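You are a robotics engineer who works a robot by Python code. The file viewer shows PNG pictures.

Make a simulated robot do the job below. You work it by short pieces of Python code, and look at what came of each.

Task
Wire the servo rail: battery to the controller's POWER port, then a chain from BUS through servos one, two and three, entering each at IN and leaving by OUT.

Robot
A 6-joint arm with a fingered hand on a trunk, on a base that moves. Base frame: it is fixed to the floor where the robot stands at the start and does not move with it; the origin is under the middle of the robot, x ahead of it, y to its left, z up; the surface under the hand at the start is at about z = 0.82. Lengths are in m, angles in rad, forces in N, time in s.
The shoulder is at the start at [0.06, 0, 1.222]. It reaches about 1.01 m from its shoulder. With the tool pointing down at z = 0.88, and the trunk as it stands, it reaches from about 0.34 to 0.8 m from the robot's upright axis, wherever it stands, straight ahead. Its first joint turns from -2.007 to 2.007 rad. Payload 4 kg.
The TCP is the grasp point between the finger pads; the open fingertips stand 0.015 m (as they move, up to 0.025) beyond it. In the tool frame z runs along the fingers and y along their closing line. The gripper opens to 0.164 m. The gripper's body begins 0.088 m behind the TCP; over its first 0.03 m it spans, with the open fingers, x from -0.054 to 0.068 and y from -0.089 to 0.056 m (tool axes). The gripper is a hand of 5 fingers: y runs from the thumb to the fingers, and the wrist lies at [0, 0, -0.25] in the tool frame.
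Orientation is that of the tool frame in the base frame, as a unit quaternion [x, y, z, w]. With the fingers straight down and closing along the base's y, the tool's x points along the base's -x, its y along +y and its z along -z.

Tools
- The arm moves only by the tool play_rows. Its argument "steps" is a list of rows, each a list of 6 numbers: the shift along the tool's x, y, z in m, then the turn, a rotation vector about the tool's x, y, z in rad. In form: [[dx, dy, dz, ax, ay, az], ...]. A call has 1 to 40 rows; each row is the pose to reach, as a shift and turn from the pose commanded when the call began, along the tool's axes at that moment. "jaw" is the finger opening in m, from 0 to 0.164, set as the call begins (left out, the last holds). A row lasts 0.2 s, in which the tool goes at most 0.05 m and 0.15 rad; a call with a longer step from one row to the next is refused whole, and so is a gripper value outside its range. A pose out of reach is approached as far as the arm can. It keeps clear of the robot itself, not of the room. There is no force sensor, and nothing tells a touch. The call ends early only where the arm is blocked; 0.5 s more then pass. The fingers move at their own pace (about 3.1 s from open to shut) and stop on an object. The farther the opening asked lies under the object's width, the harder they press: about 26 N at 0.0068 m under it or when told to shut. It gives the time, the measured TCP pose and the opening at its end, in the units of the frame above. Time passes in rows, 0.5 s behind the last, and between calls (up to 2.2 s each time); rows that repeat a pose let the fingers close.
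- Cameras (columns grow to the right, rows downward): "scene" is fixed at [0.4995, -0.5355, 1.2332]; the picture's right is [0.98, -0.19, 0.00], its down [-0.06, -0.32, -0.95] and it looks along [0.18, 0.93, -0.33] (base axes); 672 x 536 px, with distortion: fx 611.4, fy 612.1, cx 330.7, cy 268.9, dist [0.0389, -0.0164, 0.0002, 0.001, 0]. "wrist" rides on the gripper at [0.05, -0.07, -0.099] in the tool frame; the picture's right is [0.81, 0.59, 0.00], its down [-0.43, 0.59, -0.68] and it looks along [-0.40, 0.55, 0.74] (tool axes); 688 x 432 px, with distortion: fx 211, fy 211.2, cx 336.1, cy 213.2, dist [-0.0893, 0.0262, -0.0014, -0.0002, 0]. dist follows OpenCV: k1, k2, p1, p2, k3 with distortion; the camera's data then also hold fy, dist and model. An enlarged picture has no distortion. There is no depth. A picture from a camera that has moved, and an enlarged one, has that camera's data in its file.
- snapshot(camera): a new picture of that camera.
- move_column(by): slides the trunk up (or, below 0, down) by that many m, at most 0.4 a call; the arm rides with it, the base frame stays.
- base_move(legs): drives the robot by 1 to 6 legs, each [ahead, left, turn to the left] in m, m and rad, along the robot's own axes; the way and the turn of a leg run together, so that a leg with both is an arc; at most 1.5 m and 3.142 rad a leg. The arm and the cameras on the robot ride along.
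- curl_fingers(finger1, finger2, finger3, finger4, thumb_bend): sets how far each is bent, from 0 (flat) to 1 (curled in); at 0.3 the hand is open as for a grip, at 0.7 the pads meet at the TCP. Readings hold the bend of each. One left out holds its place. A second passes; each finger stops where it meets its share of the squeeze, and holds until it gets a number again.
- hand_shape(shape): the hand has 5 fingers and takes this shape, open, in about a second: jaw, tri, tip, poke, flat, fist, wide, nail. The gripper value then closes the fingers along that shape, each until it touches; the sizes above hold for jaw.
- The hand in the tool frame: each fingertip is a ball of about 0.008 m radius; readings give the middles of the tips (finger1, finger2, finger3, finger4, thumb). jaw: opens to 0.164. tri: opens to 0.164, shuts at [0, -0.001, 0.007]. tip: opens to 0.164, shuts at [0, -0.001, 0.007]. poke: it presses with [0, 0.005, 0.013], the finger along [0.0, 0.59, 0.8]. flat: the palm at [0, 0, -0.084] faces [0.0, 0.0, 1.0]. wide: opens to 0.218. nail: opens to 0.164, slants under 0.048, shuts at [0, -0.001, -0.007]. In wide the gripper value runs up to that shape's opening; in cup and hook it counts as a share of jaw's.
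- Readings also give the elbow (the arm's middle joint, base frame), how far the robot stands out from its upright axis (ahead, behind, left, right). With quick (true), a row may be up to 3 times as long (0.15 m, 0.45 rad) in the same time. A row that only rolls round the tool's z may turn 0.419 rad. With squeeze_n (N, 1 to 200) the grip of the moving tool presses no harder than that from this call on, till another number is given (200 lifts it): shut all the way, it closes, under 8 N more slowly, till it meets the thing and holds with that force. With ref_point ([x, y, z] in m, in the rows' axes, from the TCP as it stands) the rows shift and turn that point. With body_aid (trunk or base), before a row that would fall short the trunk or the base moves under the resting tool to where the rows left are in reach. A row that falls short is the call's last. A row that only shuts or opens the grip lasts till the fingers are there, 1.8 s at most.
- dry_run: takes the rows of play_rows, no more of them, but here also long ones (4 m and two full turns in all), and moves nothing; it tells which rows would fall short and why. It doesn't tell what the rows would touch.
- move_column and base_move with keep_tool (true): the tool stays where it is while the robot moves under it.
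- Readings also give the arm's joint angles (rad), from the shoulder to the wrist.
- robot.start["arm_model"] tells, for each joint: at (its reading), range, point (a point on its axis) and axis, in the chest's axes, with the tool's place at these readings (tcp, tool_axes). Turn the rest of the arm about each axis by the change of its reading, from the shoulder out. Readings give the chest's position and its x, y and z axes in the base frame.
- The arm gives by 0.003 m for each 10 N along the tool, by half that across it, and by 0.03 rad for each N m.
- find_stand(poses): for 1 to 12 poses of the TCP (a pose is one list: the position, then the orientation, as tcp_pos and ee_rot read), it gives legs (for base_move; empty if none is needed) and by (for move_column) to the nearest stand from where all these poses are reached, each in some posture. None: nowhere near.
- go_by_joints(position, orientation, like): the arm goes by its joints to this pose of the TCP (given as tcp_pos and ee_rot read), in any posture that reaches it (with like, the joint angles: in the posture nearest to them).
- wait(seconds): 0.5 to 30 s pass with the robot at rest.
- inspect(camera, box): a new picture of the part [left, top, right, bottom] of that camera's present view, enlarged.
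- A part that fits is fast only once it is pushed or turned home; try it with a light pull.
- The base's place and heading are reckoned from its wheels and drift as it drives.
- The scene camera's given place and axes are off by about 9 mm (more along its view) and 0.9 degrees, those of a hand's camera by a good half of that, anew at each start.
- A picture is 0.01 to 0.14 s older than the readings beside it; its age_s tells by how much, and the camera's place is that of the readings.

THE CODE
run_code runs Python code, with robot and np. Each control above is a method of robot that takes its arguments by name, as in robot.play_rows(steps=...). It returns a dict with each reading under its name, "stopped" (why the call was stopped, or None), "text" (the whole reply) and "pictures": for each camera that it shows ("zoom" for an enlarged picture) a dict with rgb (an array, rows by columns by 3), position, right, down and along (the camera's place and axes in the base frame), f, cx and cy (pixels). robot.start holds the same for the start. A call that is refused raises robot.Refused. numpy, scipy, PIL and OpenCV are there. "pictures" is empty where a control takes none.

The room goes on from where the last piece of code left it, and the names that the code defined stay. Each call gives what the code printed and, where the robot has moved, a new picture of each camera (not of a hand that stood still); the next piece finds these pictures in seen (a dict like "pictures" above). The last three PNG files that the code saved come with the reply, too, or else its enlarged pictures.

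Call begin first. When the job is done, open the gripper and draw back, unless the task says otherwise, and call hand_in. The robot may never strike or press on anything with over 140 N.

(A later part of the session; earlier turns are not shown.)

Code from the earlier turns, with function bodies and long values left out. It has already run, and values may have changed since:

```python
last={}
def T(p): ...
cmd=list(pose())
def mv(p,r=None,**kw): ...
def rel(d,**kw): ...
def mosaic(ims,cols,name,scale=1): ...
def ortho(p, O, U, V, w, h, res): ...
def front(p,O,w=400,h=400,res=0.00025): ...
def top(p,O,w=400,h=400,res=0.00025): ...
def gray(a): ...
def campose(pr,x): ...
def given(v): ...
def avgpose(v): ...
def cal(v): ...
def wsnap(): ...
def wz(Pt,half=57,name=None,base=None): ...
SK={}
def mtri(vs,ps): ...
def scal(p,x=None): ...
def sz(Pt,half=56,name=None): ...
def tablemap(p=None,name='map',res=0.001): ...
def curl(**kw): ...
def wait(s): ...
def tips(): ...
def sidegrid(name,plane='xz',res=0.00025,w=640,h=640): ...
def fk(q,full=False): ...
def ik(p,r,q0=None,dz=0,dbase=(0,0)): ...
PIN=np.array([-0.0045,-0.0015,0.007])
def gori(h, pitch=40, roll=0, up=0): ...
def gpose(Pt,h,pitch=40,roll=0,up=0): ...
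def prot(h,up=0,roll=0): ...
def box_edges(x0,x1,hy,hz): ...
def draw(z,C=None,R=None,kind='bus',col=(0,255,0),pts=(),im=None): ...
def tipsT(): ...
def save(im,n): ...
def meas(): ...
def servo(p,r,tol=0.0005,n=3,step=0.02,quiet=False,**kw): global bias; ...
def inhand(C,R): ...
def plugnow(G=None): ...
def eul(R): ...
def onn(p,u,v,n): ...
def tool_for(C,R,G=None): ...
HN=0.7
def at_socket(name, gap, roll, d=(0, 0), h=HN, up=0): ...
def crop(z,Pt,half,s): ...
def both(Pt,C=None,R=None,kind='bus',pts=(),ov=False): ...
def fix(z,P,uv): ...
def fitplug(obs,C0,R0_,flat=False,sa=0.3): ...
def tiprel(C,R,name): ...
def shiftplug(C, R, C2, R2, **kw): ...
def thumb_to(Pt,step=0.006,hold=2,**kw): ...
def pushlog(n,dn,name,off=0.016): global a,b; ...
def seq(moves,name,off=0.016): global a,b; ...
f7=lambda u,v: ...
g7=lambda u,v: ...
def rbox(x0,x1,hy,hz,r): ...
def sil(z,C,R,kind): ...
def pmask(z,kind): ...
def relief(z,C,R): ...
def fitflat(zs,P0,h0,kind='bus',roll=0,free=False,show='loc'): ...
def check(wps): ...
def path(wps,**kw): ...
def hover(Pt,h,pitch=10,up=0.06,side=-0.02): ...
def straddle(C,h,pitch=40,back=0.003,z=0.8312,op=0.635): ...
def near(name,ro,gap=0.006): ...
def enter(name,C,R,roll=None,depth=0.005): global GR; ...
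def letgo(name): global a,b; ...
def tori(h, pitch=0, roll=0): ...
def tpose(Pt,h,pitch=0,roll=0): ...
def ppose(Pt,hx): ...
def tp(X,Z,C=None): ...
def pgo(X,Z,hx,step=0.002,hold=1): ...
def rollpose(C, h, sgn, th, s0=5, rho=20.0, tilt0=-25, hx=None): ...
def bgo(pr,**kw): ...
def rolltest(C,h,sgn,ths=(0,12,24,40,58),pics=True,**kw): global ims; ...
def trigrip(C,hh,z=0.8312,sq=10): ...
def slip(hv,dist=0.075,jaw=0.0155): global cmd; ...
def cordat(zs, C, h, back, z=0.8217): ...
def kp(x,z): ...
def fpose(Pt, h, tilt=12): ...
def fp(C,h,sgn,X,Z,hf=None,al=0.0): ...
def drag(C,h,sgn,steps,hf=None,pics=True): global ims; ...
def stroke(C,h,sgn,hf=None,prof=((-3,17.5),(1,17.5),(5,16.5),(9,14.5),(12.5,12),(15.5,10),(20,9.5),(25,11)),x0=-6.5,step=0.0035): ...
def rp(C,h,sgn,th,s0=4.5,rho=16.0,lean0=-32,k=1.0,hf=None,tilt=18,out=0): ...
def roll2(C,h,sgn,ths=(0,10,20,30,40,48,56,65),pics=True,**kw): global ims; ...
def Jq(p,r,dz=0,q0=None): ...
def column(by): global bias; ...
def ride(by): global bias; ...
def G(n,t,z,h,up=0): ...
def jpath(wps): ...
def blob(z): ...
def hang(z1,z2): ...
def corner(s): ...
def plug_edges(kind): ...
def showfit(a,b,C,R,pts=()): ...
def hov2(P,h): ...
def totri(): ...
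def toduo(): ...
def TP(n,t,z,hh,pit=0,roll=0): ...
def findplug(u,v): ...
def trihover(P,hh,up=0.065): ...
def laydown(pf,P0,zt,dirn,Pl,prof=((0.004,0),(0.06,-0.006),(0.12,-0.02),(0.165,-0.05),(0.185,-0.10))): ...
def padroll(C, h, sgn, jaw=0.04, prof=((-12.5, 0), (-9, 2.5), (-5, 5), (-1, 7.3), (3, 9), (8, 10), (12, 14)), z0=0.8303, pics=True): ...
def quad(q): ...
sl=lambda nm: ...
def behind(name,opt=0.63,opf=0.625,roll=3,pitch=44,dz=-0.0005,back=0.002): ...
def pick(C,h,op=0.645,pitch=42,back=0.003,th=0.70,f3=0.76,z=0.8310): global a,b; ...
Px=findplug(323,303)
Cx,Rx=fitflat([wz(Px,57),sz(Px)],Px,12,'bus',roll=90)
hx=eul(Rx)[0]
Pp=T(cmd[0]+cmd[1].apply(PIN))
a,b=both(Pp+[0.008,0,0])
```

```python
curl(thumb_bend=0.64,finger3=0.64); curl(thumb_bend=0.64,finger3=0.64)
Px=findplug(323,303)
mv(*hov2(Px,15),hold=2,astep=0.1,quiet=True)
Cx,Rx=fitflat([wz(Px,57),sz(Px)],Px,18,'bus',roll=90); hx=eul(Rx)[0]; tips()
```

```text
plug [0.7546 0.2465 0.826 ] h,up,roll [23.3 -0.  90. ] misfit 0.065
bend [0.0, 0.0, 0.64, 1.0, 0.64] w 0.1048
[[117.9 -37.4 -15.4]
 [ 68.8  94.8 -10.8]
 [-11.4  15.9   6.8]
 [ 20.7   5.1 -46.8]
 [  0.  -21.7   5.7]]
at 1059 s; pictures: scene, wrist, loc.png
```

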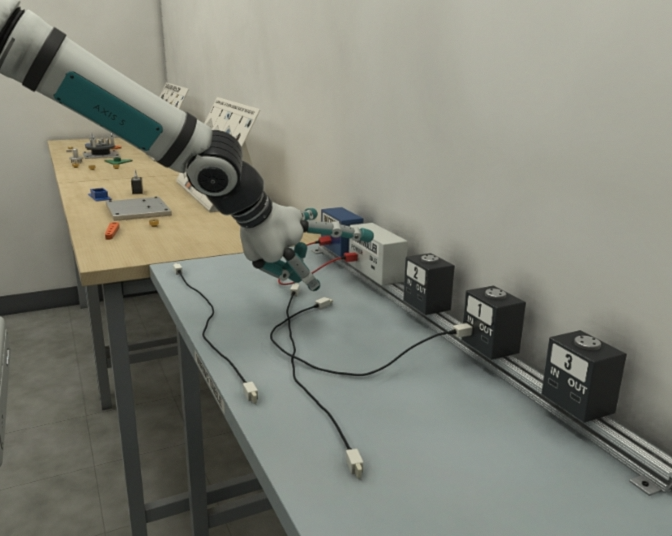

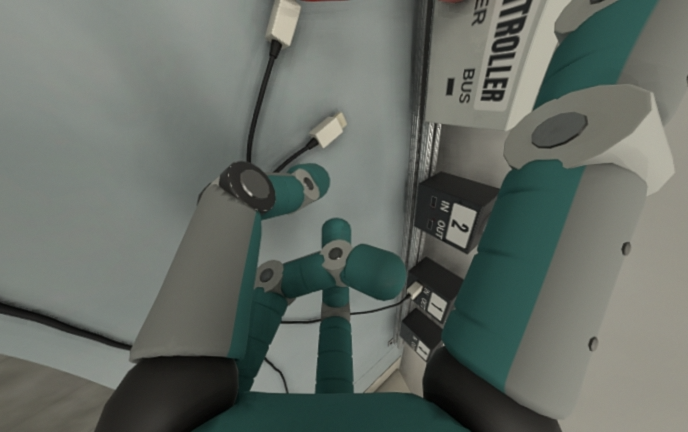

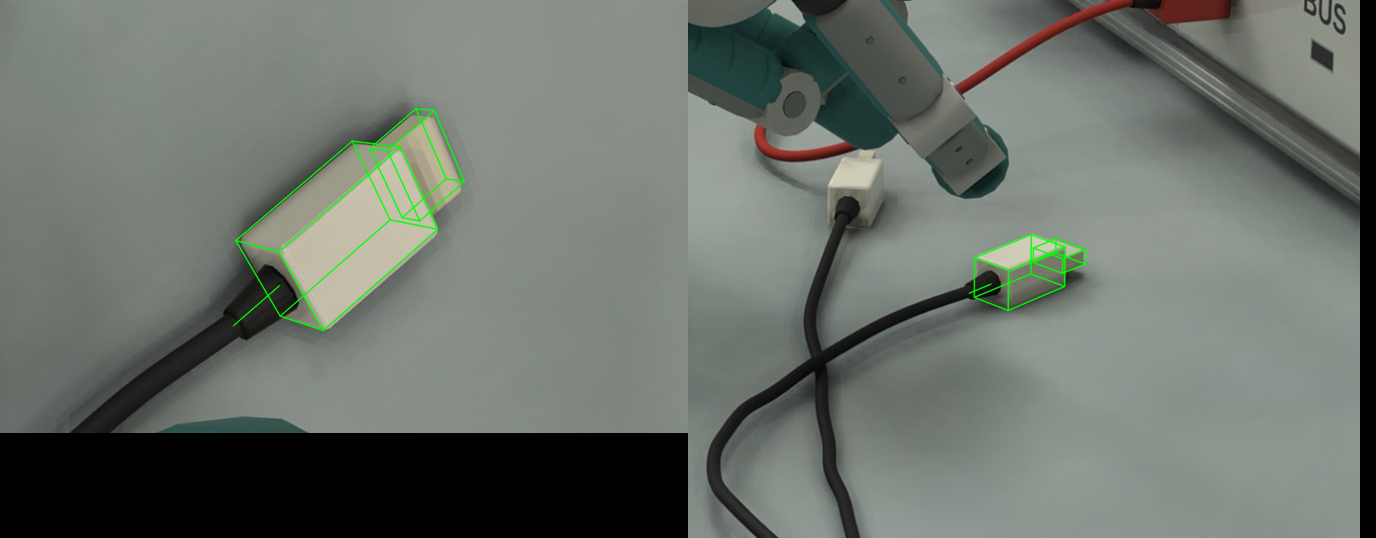

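```python
def pick(C,h,op=0.64,pitch=42,back=0.003,th=0.685,f3=0.76,z=0.8299,roll=0):
    global a,b
    Pp=C+prot(h).apply([-back,0,0]); Pp[2]=z
    p,r=gpose(Pp,h-2,pitch,roll); print('J',np.round(check([(p,r)]),2),np.array([T(p+r.apply(x)) for x in last['fingertips']])[:2].ravel())
    if abs(last['bend'][2]-op)>0.006 or abs(last['bend'][4]-op)>0.006: curl(thumb_bend=op,finger3=op)
    servo(p+[0,0,0.016],r,n=2,quiet=True)
    servo(p+[0,0,0.003],r,step=0.004,n=3,tol=0.0006)
    for i in range(3):
        pm,rm=meas(); ez=(pm+rm.apply(PIN))[2]-z
        if ez<0.0004: break
        rel([0,0,-ez],step=0.002,hold=2,quiet=True)
    pm,rm=meas(); print('pinch',T(pm+rm.apply(PIN)),np.round(np.array(last['fingertips'])[[2,4]].ravel()*1000,1))
    a0,b0=both(C)
    curl(thumb_bend=th,finger3=f3); print(last['bend'],np.round(np.array(last['fingertips'])[[2,4]].ravel()*1000,1))
    a1,b1=both(C)
    rel([0,0,0.014],step=0.004,hold=2,quiet=True); print(last['bend'],np.round(np.array(last['fingertips'])[[2,4]].ravel()*1000,1))
    a,b=both(C+[0,0,0.014])
    mosaic([a0['rgb'],b0['rgb'],a1['rgb'],b1['rgb']],4,'m',0.42)
pick(Cx,hx)
```

```text
J [ 0.02  0.22  0.    2.1   1.1   0.29 -0.12] [0.7846 0.3353 0.917  0.8346 0.2036 0.9097]
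  pinch at [0.7515 0.2451 0.8314] err mm [-0.3 -0.2 -1.5] deg [-0.04  0.11 -0.16] its 3 bias [2.3 0.4 0.8]
pinch [0.7502 0.2463 0.8317] [-11.4  15.9   6.8  -0.3 -16.7   7.8]
[0.0, 0.0, 0.71, 1.0, 0.64] [ -4.    7.5   4.3  -0.7 -17.4   5.2]
[0.0, 0.0, 0.71, 1.0, 0.69] [ -4.    7.5   4.3  -0.2 -17.8   9.1]
at 1070 s; pictures: scene, wrist, a.png, b.png, m.png
```

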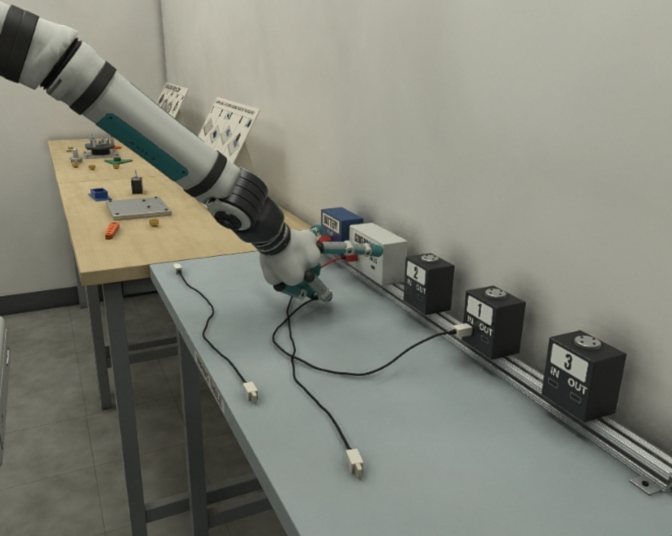

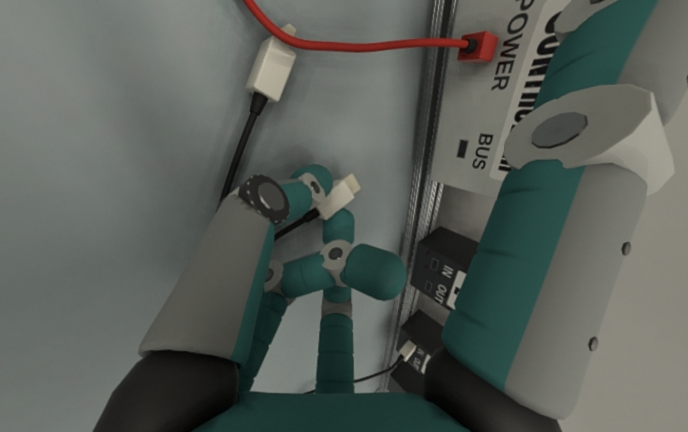

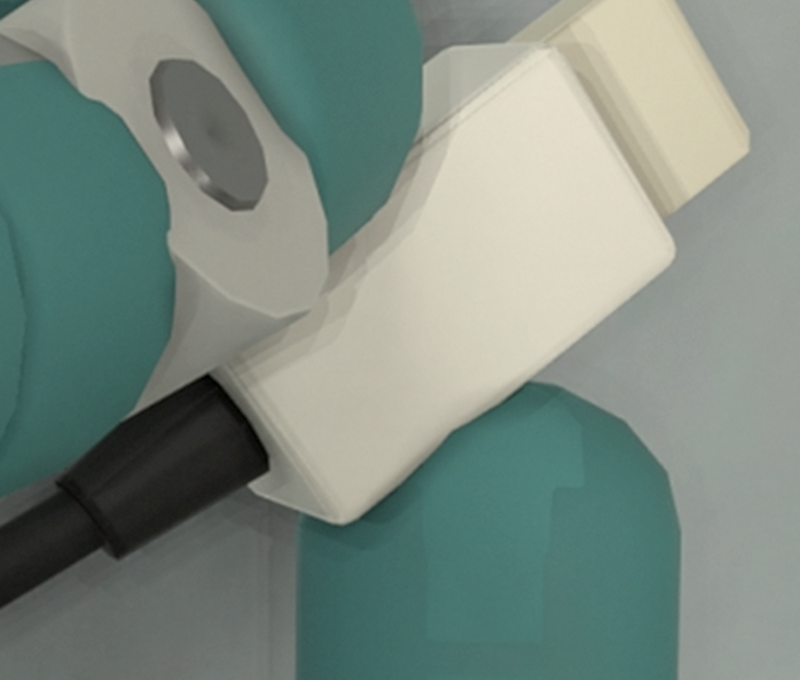

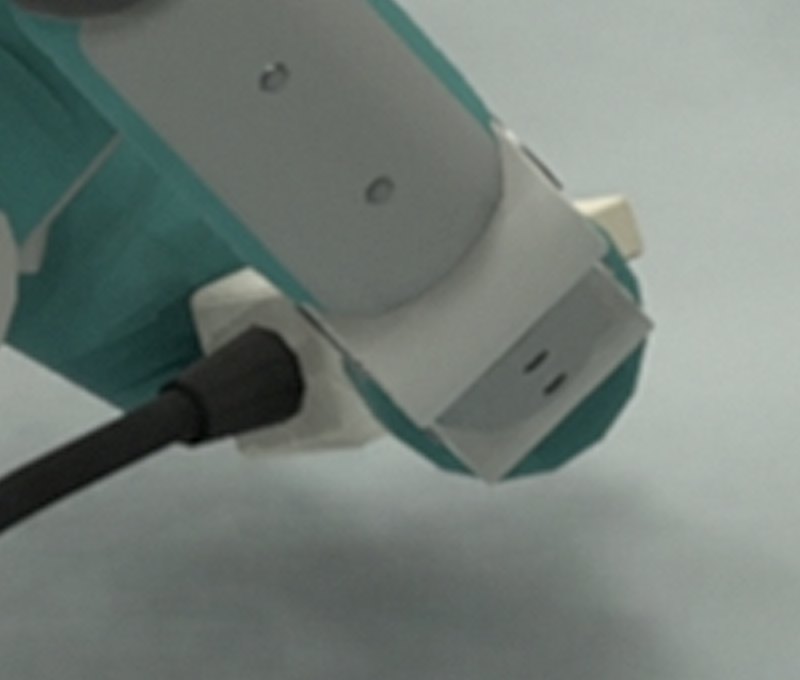

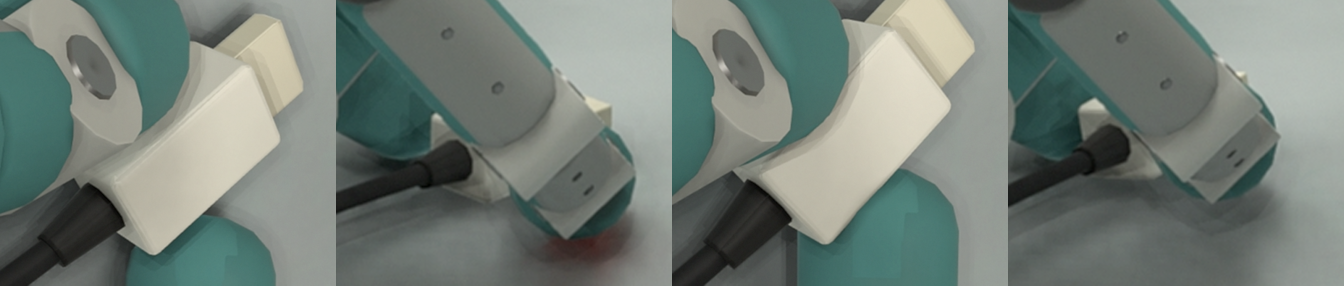

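```python
mv(*gpose(np.array([0.785,0.262,0.88]),0,42,12),step=0.012,astep=0.08,hold=2)
Pp=T(cmd[0]+cmd[1].apply(PIN)); a,b=both(Pp+[0.008,0.003,0]); tips()
```

```text
at [0.7853 0.2599 0.8888] err mm [ 1.4 -0.3  0.6] deg [ 0.11 -0.25  0.09] w 0.1063
bend [0.0, 0.0, 0.71, 1.0, 0.69] w 0.1063
[[117.9 -37.4 -15.4]
 [ 68.8  94.8 -10.8]
 [ -4.    7.5   4.3]
 [ 20.7   5.1 -46.8]
 [ -0.2 -17.8   9.1]]
at 1072 s; pictures: scene, wrist, a.png, b.png
```

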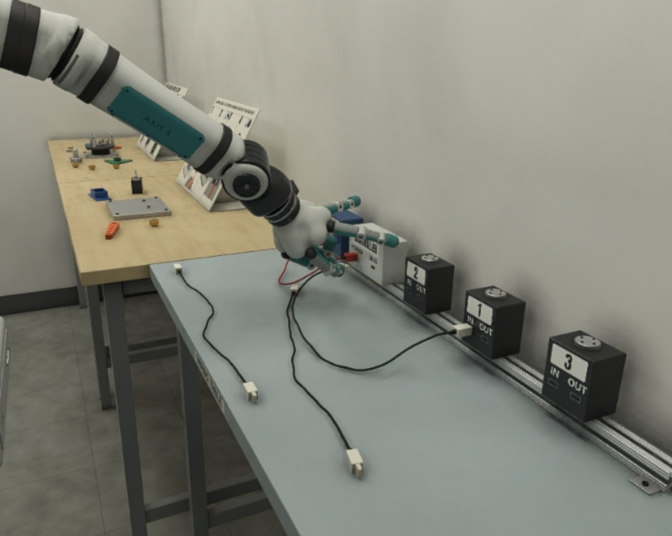

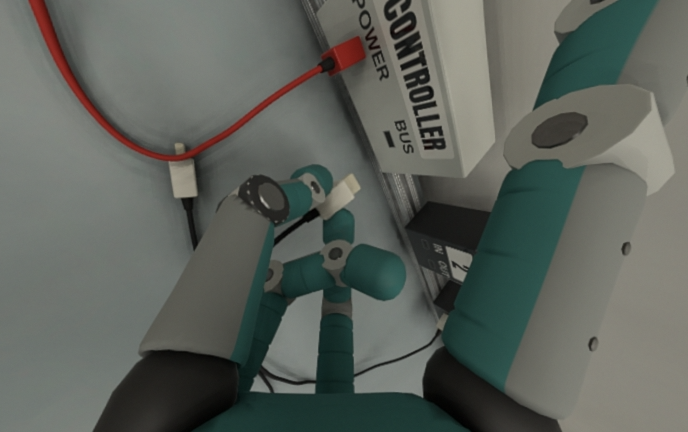

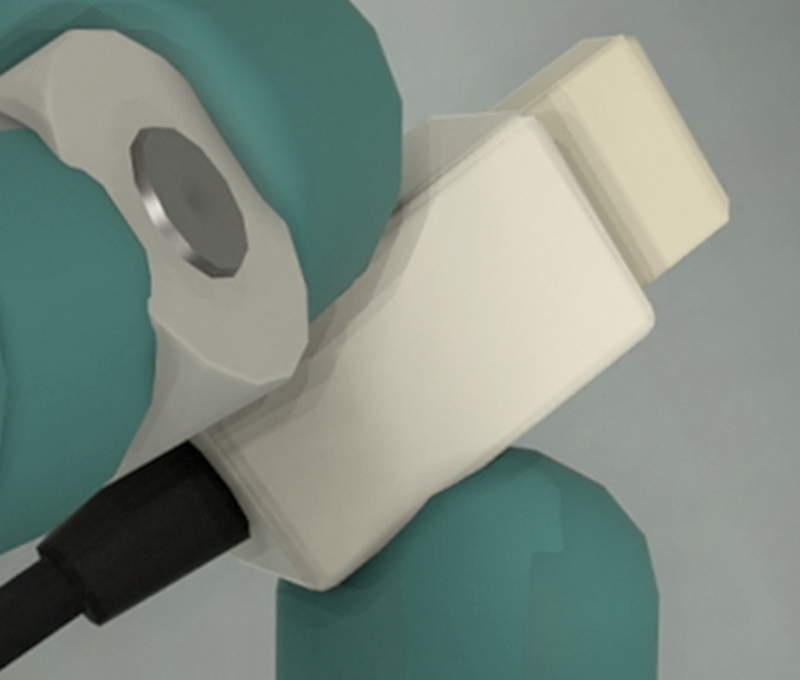

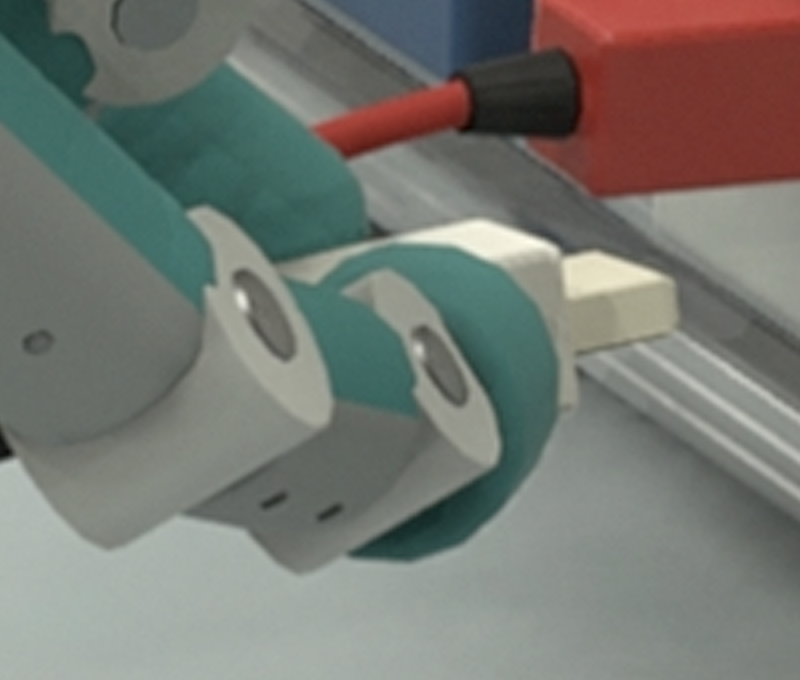

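```python
_c=corner
def corner(s):
    v=_c(s)
    if s[0]=='b': v=v*[0.0209/0.0213,0.98,0.98]
    if s[0] in 'FR' and s!='rel': v=v*[0.99,0.985,0.985]
    return v
def plan(name):
    p,r=tool_for(*at_socket(name,-0.005,0)); print(np.array([T(p+r.apply(x)) for x in last['fingertips']]),Jq(p,r,q0=last['joint angles']))
    print('z',T(r.apply([0,0,1])),'cam',T(p+r.apply([0.05,-0.07,-0.099])))
C,R=fitplug([(a,{'FTL':(532,120),'FTR':(650,320),'RTR':(322,585),'FBL':(432,119),'bTL':(628,39),'bTR':(725,212),'bBL':(585,40),'eTL':(400,212),'eTR':(520,440),'rel':(66,588)}),(b,{'FTL':(478,221),'FTR':(553,245),'FBR':(572,405),'bTL':(598,254),'bTR':(670,282),'bBR':(675,327)})],Pp,prot(0,0,-8),sa=1)
showfit(a,b,C,R); GR=inhand(C,R); plan('BUS')
```

```text
plug [0.7918 0.2656 0.8801] h,up,roll [-0.1  2.4 -8.9] rms mm 0.34
[[0.9094 0.3019 0.9751]
 [0.9087 0.1729 0.9179]
 [0.8439 0.2551 0.8712]
 [0.8287 0.2451 0.925 ]
 [0.8435 0.281  0.8743]] ([-0.0, 0.38, 1.77, 0.84, 0.38, 0.69], np.float64(0.0))
z [ 0.6382  0.2787 -0.7176] cam [0.7985 0.3046 0.994 ]
at 1072 s; pictures: m.png
```

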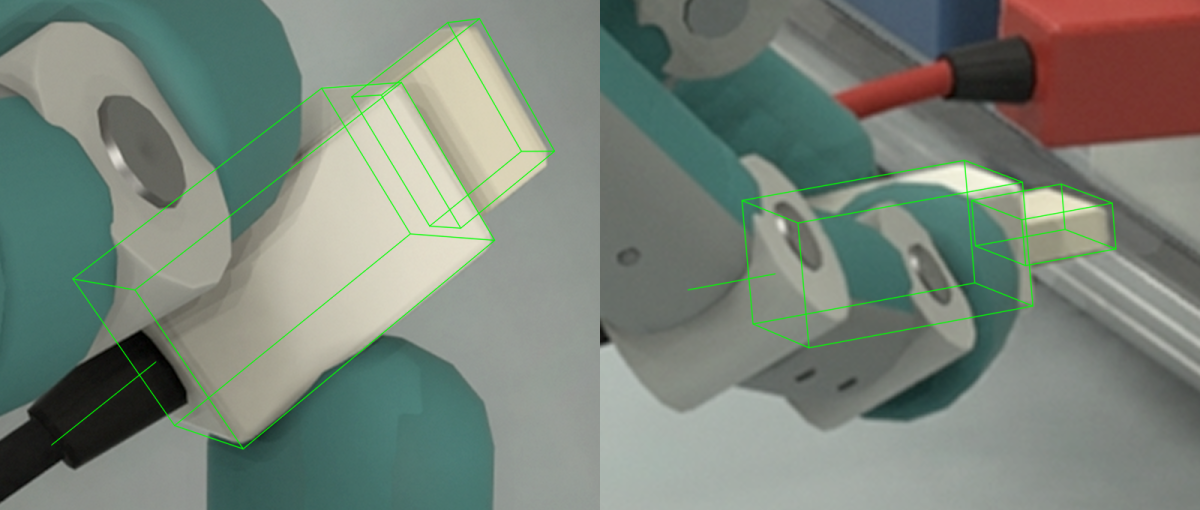

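```python
def near(name,ro=0,gap=0.006,h=HN,up=0):
    p,r=tool_for(*at_socket(name,-0.005,ro,h=h,up=up)); print('tips at half depth',np.array([T(p+r.apply(x)) for x in last['fingertips']])[:2].ravel(), np.round(check([(p,r)]),2))
    mv(*tool_for(*at_socket(name,0.035,ro,(0,0.004),h=h,up=up)),step=0.015,astep=0.08,hold=0,quiet=True)
    servo(*tool_for(*at_socket(name,gap,ro,h=h,up=up)),step=0.008,n=2); print(np.round(np.array(last['fingertips'])[[2,4]].ravel()*1000,1))
    return both(SK[name]-[0.016,0,0])
def enter(name,C,R,roll=0,depth=0.005,h=HN,up=0):
    global GR
    C2,R2=at_socket(name,0.002,roll,h=h,up=up)
    shiftplug(C,R,C2,R2,step=0.003,astep=0.04,hold=2,quiet=True); GR=inhand(C2,R2)
    seq([(depth*1000+2,0,0)],name)
a,b=near('BUS',0,h=4.5); C,R=plugnow(); print(C,eul(R))
```

```text
tips at half depth [0.9071 0.3045 0.9751 0.9149 0.1757 0.9179] [0.02 0.39 0.   1.75 0.89 0.44 0.58]
  pinch at [0.8319 0.2627 0.8708] err mm [-0.4  0.1  0.5] deg [-0.04  0.11  0.  ] its 1 bias [2.3 0.4 0.8]
[ -4.    7.5   4.3  -0.2 -17.8   9.1]
[0.836  0.2669 0.87  ] [ 4.5 -0.1 -0. ]
at 1074 s; pictures: scene, wrist, a.png, b.png
```

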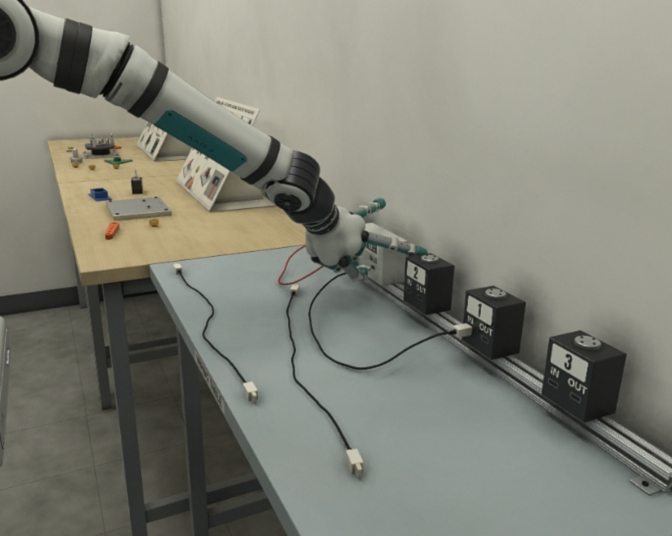

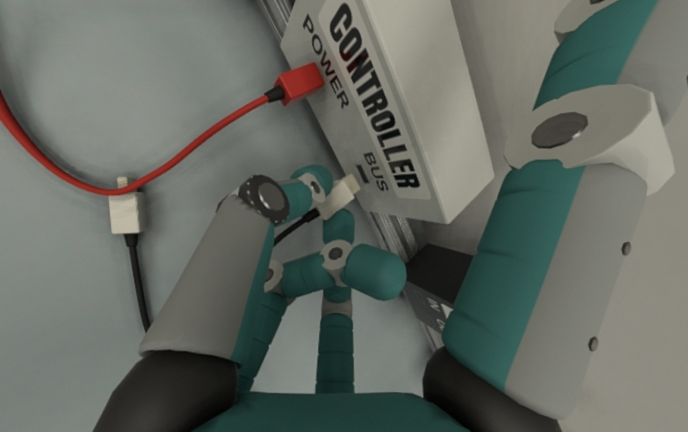

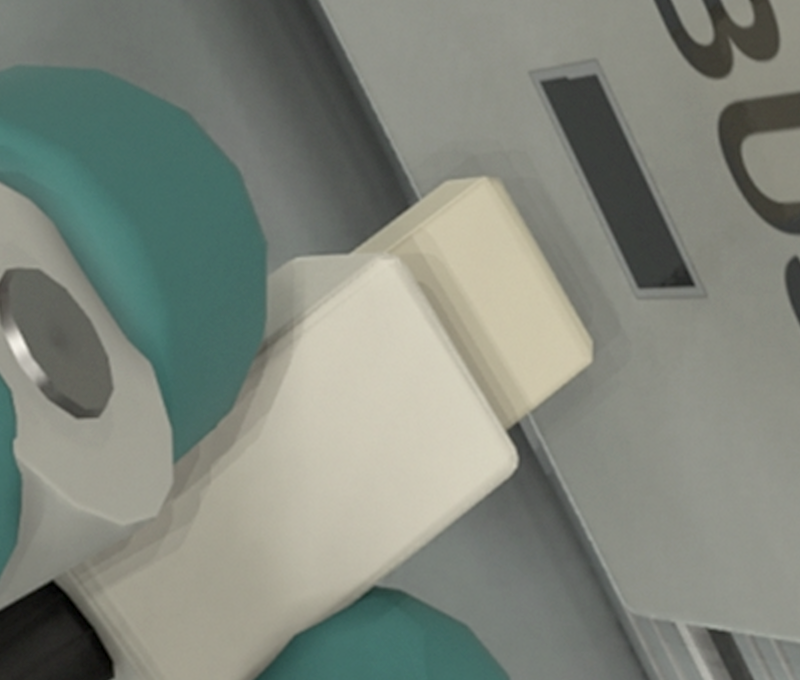

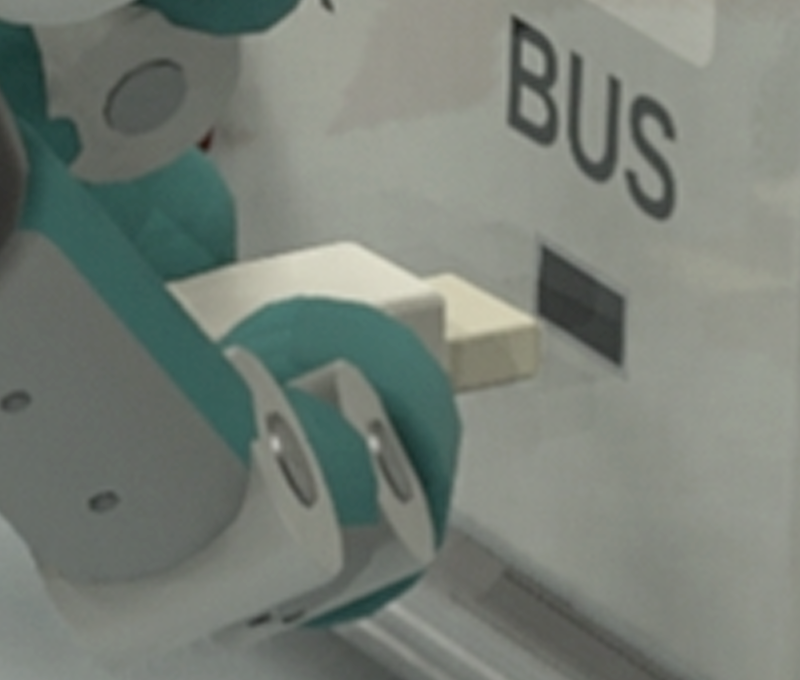

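```python
a2=fix(a,SK['BUS'],quad([(529,72),(598,60),(707,295),(637,297)])); b2=fix(b,SK['BUS'],quad([(542,245),(624,297),(622,366),(539,312)]))
C,R=fitplug([(a2,{'FTL':(394,258),'FTR':(515,460),'FBL':(298,259),'bTL':(493,180),'bTR':(590,352),'bBL':(450,181),'eTL':(265,350),'eTR':(385,580)}),(b2,{'FTL':(347,243),'FTR':(440,296),'bTL':(448,275),'bTR':(534,325),'bBR':(533,372),'eTL':(175,284)})],C,R,sa=1)
d=tiprel(C,R,'BUS'); showfit(a2,b2,C,R,pts=sl('BUS'))
if np.abs(d[1:]).max()<2 and abs(eul(R)[2])<6: enter('BUS',C,R,roll=0,depth=0.0045,h=4.5)
```

```text
shift mm [-0.6 -0.6 -0.2]
  shift mm [ 0.5 -0.5 -0.5]
plug [0.8359 0.2659 0.8691] h,up,roll [ 5.6  0.8 -0.2] rms mm 0.39
  tip rel socket (in, left, up) mm [-6.6 -0.5 -0.2]
0 err [-2.2  1.2  0.6] tips [ -4.5   7.4   3.6   0.1 -17.9  10.1]
at 1077 s; pictures: scene, wrist, m.png, a.png, b.png
```

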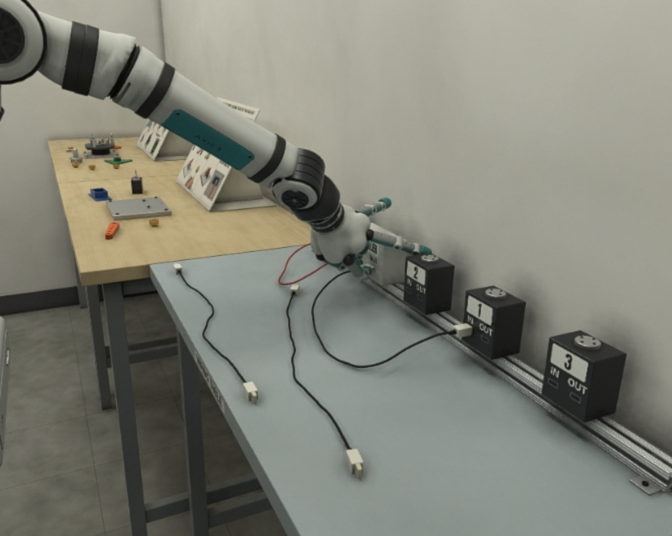

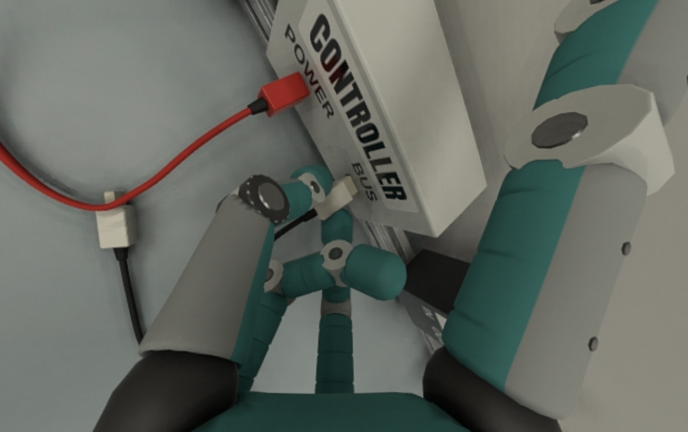

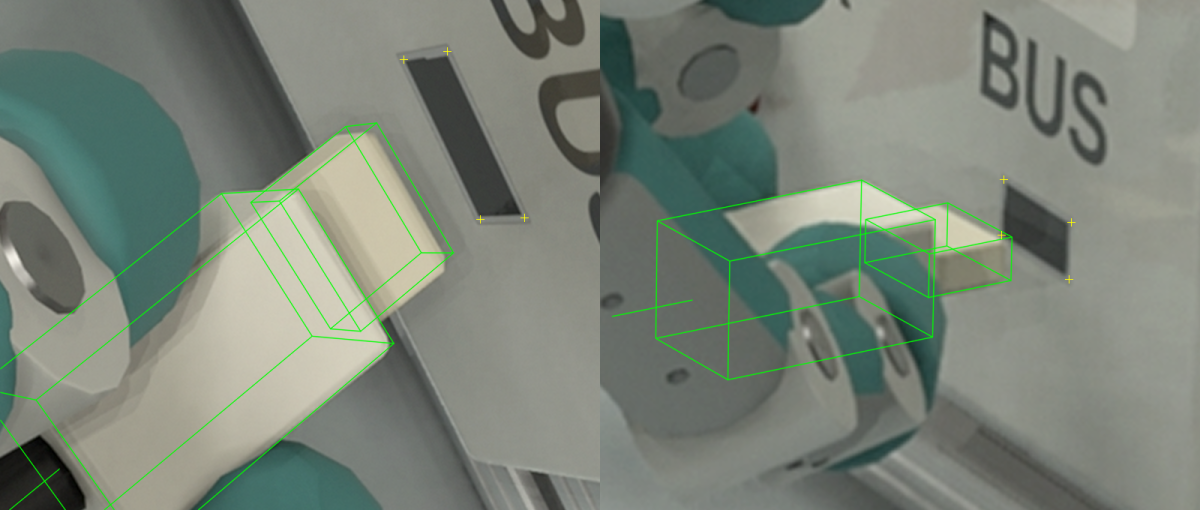

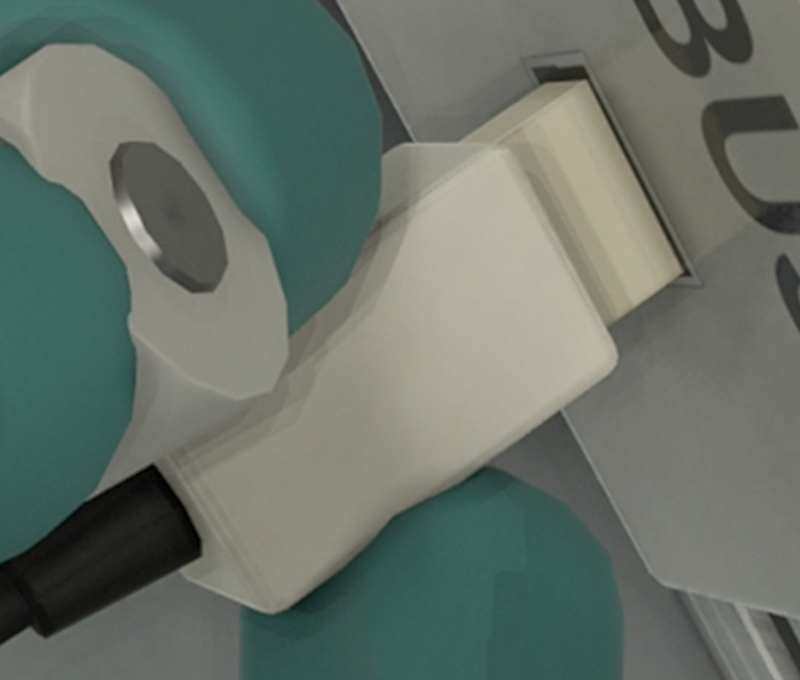

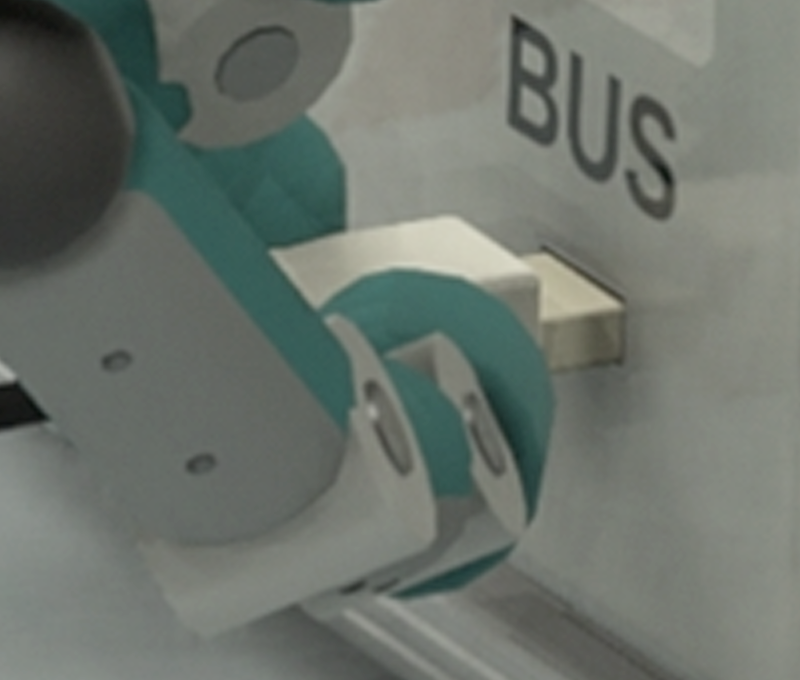

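```python
seq([(2.5,0.6,0),(2,0,0)],'BUS')
```

```text
0 err [-2.8 -0.3  2.2] tips [ -4.5   7.4   3.6   0.1 -17.9  10.1]
1 err [-2.3 -0.2  1.5] tips [ -5.1   6.6   3.1   0.1 -17.9  10.1]
at 1079 s; pictures: scene, wrist, m.png
```

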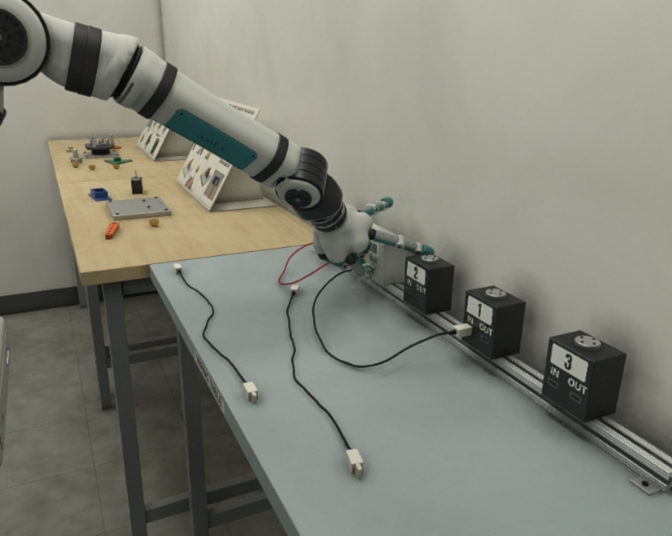

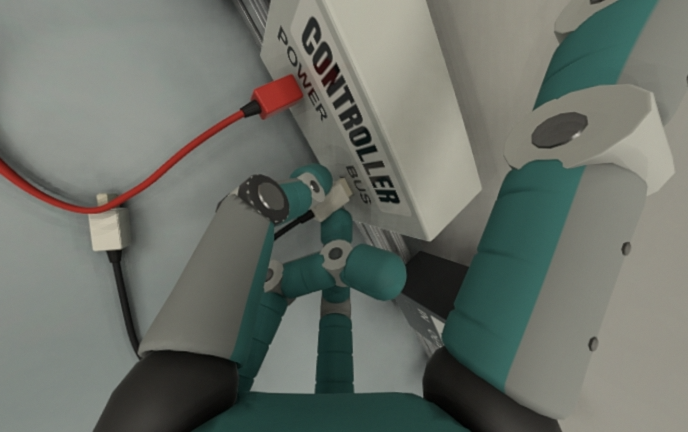

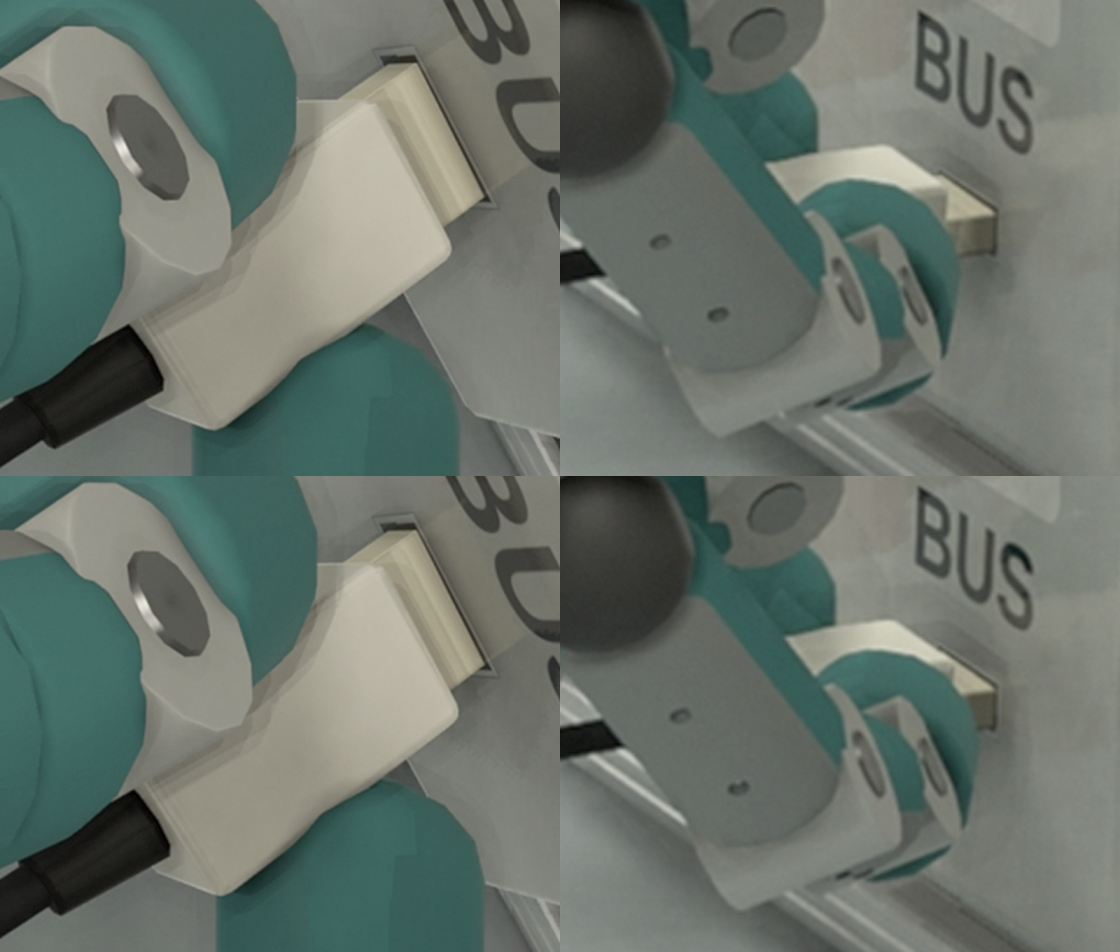

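```python
a,b=behind('BUS',dz=0.0,back=0.0015); tips()
```

```text
pinch at [0.8232 0.2688 0.8696] err mm [-1.2  0.7 -0. ] deg [0.09 0.05 0.25] its 2 bias [1.8 0.3 1. ]
bend [0.0, 0.0, 0.62, 1.0, 0.63] w 0.1048
[[117.9 -37.4 -15.4]
 [ 69.6  95.   -9.7]
 [-14.8  19.8   5.7]
 [ 20.7   5.1 -46.8]
 [  0.1 -21.1   7.3]]
at 1083 s; pictures: scene, wrist, a.png, b.png
```

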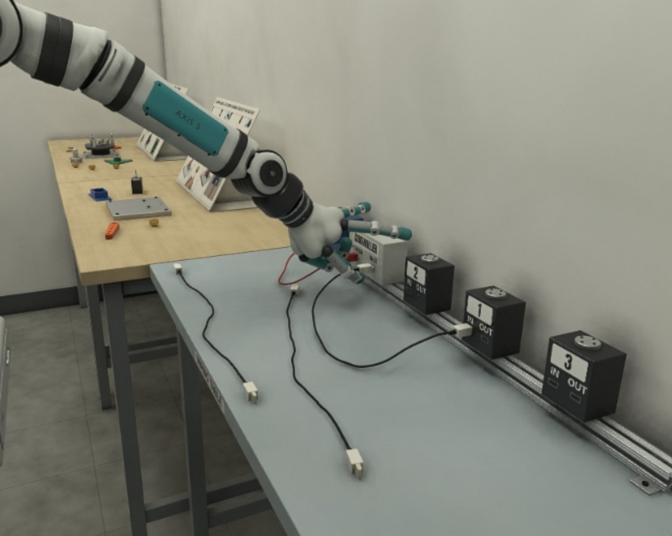

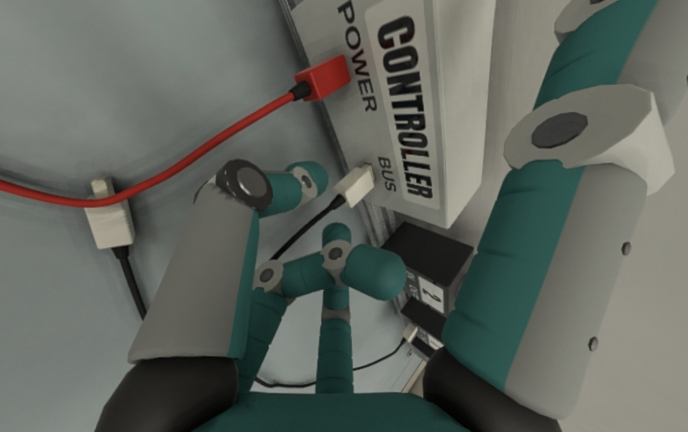

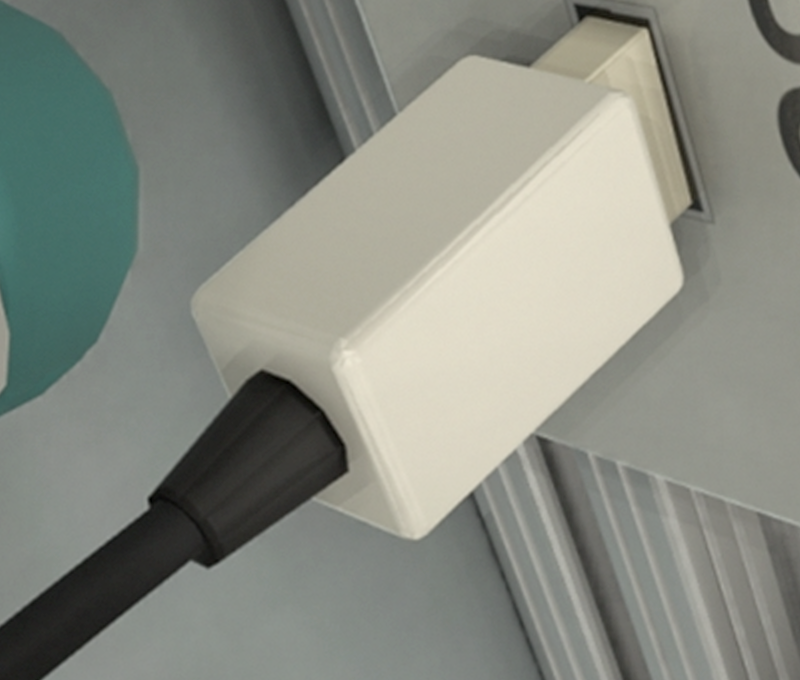

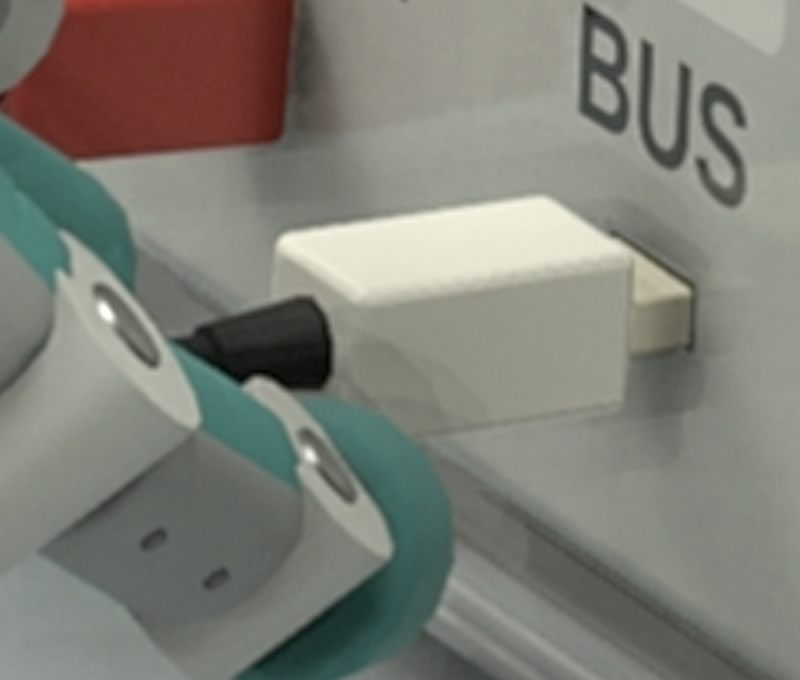

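```python
curl(thumb_bend=0.70,finger3=0.73)
seq([(5,0,0.7),(3,0.5,0),(2.5,0,0),(2.5,0,0)],'BUS',0.018)
```

```text
0 err [-3.3 -0.1 -0.8] tips [-3.8  5.5  5.1  0.3 -9.6  7.5]
1 err [-3.1 -0.4 -1.5] tips [-3.8  5.4  5.   0.3 -9.6  7.5]
2 err [-2.7 -0.6 -0.5] tips [-3.8  5.4  5.   0.1 -9.3  7.2]
3 err [-3.9 -0.7 -0.2] tips [-5.5  6.6  5.4 -0.3 -9.9  7.9]
at 1091 s; pictures: scene, wrist, m.png
```

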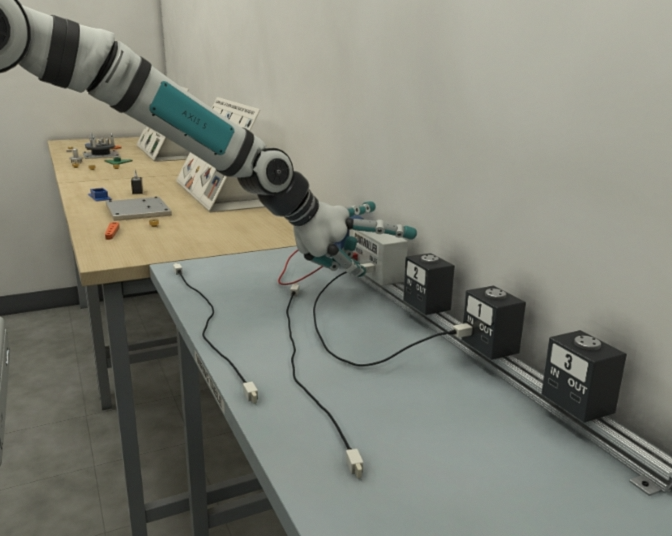

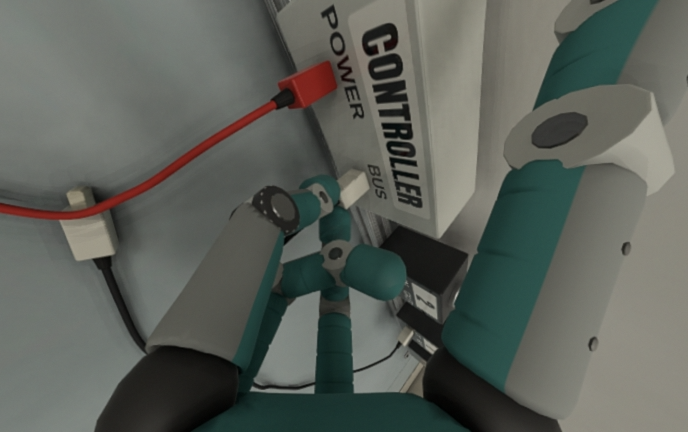

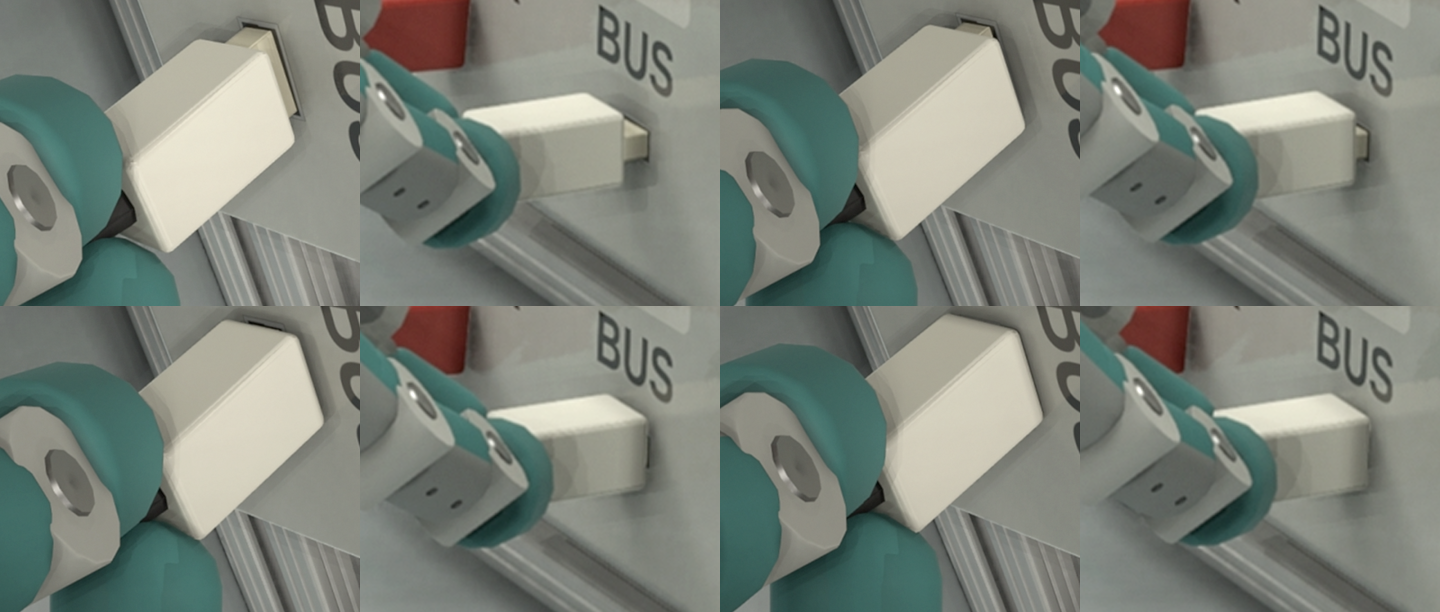

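```python
seq([(1.5,0,0)],'BUS',0.018)
letgo('BUS')
path([G(0.77,0.26,0.96,0,-5),TP(0.66,0.20,1.05,40,10)],hold=0,astep=0.1)
tablemap()
```

```text
0 err [-5.  -1.2 -0.4] tips [ -4.3   4.8   4.9   0.  -10.    7.5]
  at [0.6602 0.1973 1.057 ] err mm [ 0.1 -0.8  0.1] deg [ 0.32 -0.07  0.13] w 0.1046
at 1098 s; pictures: scene, wrist, a.png, b.png, map.png
```

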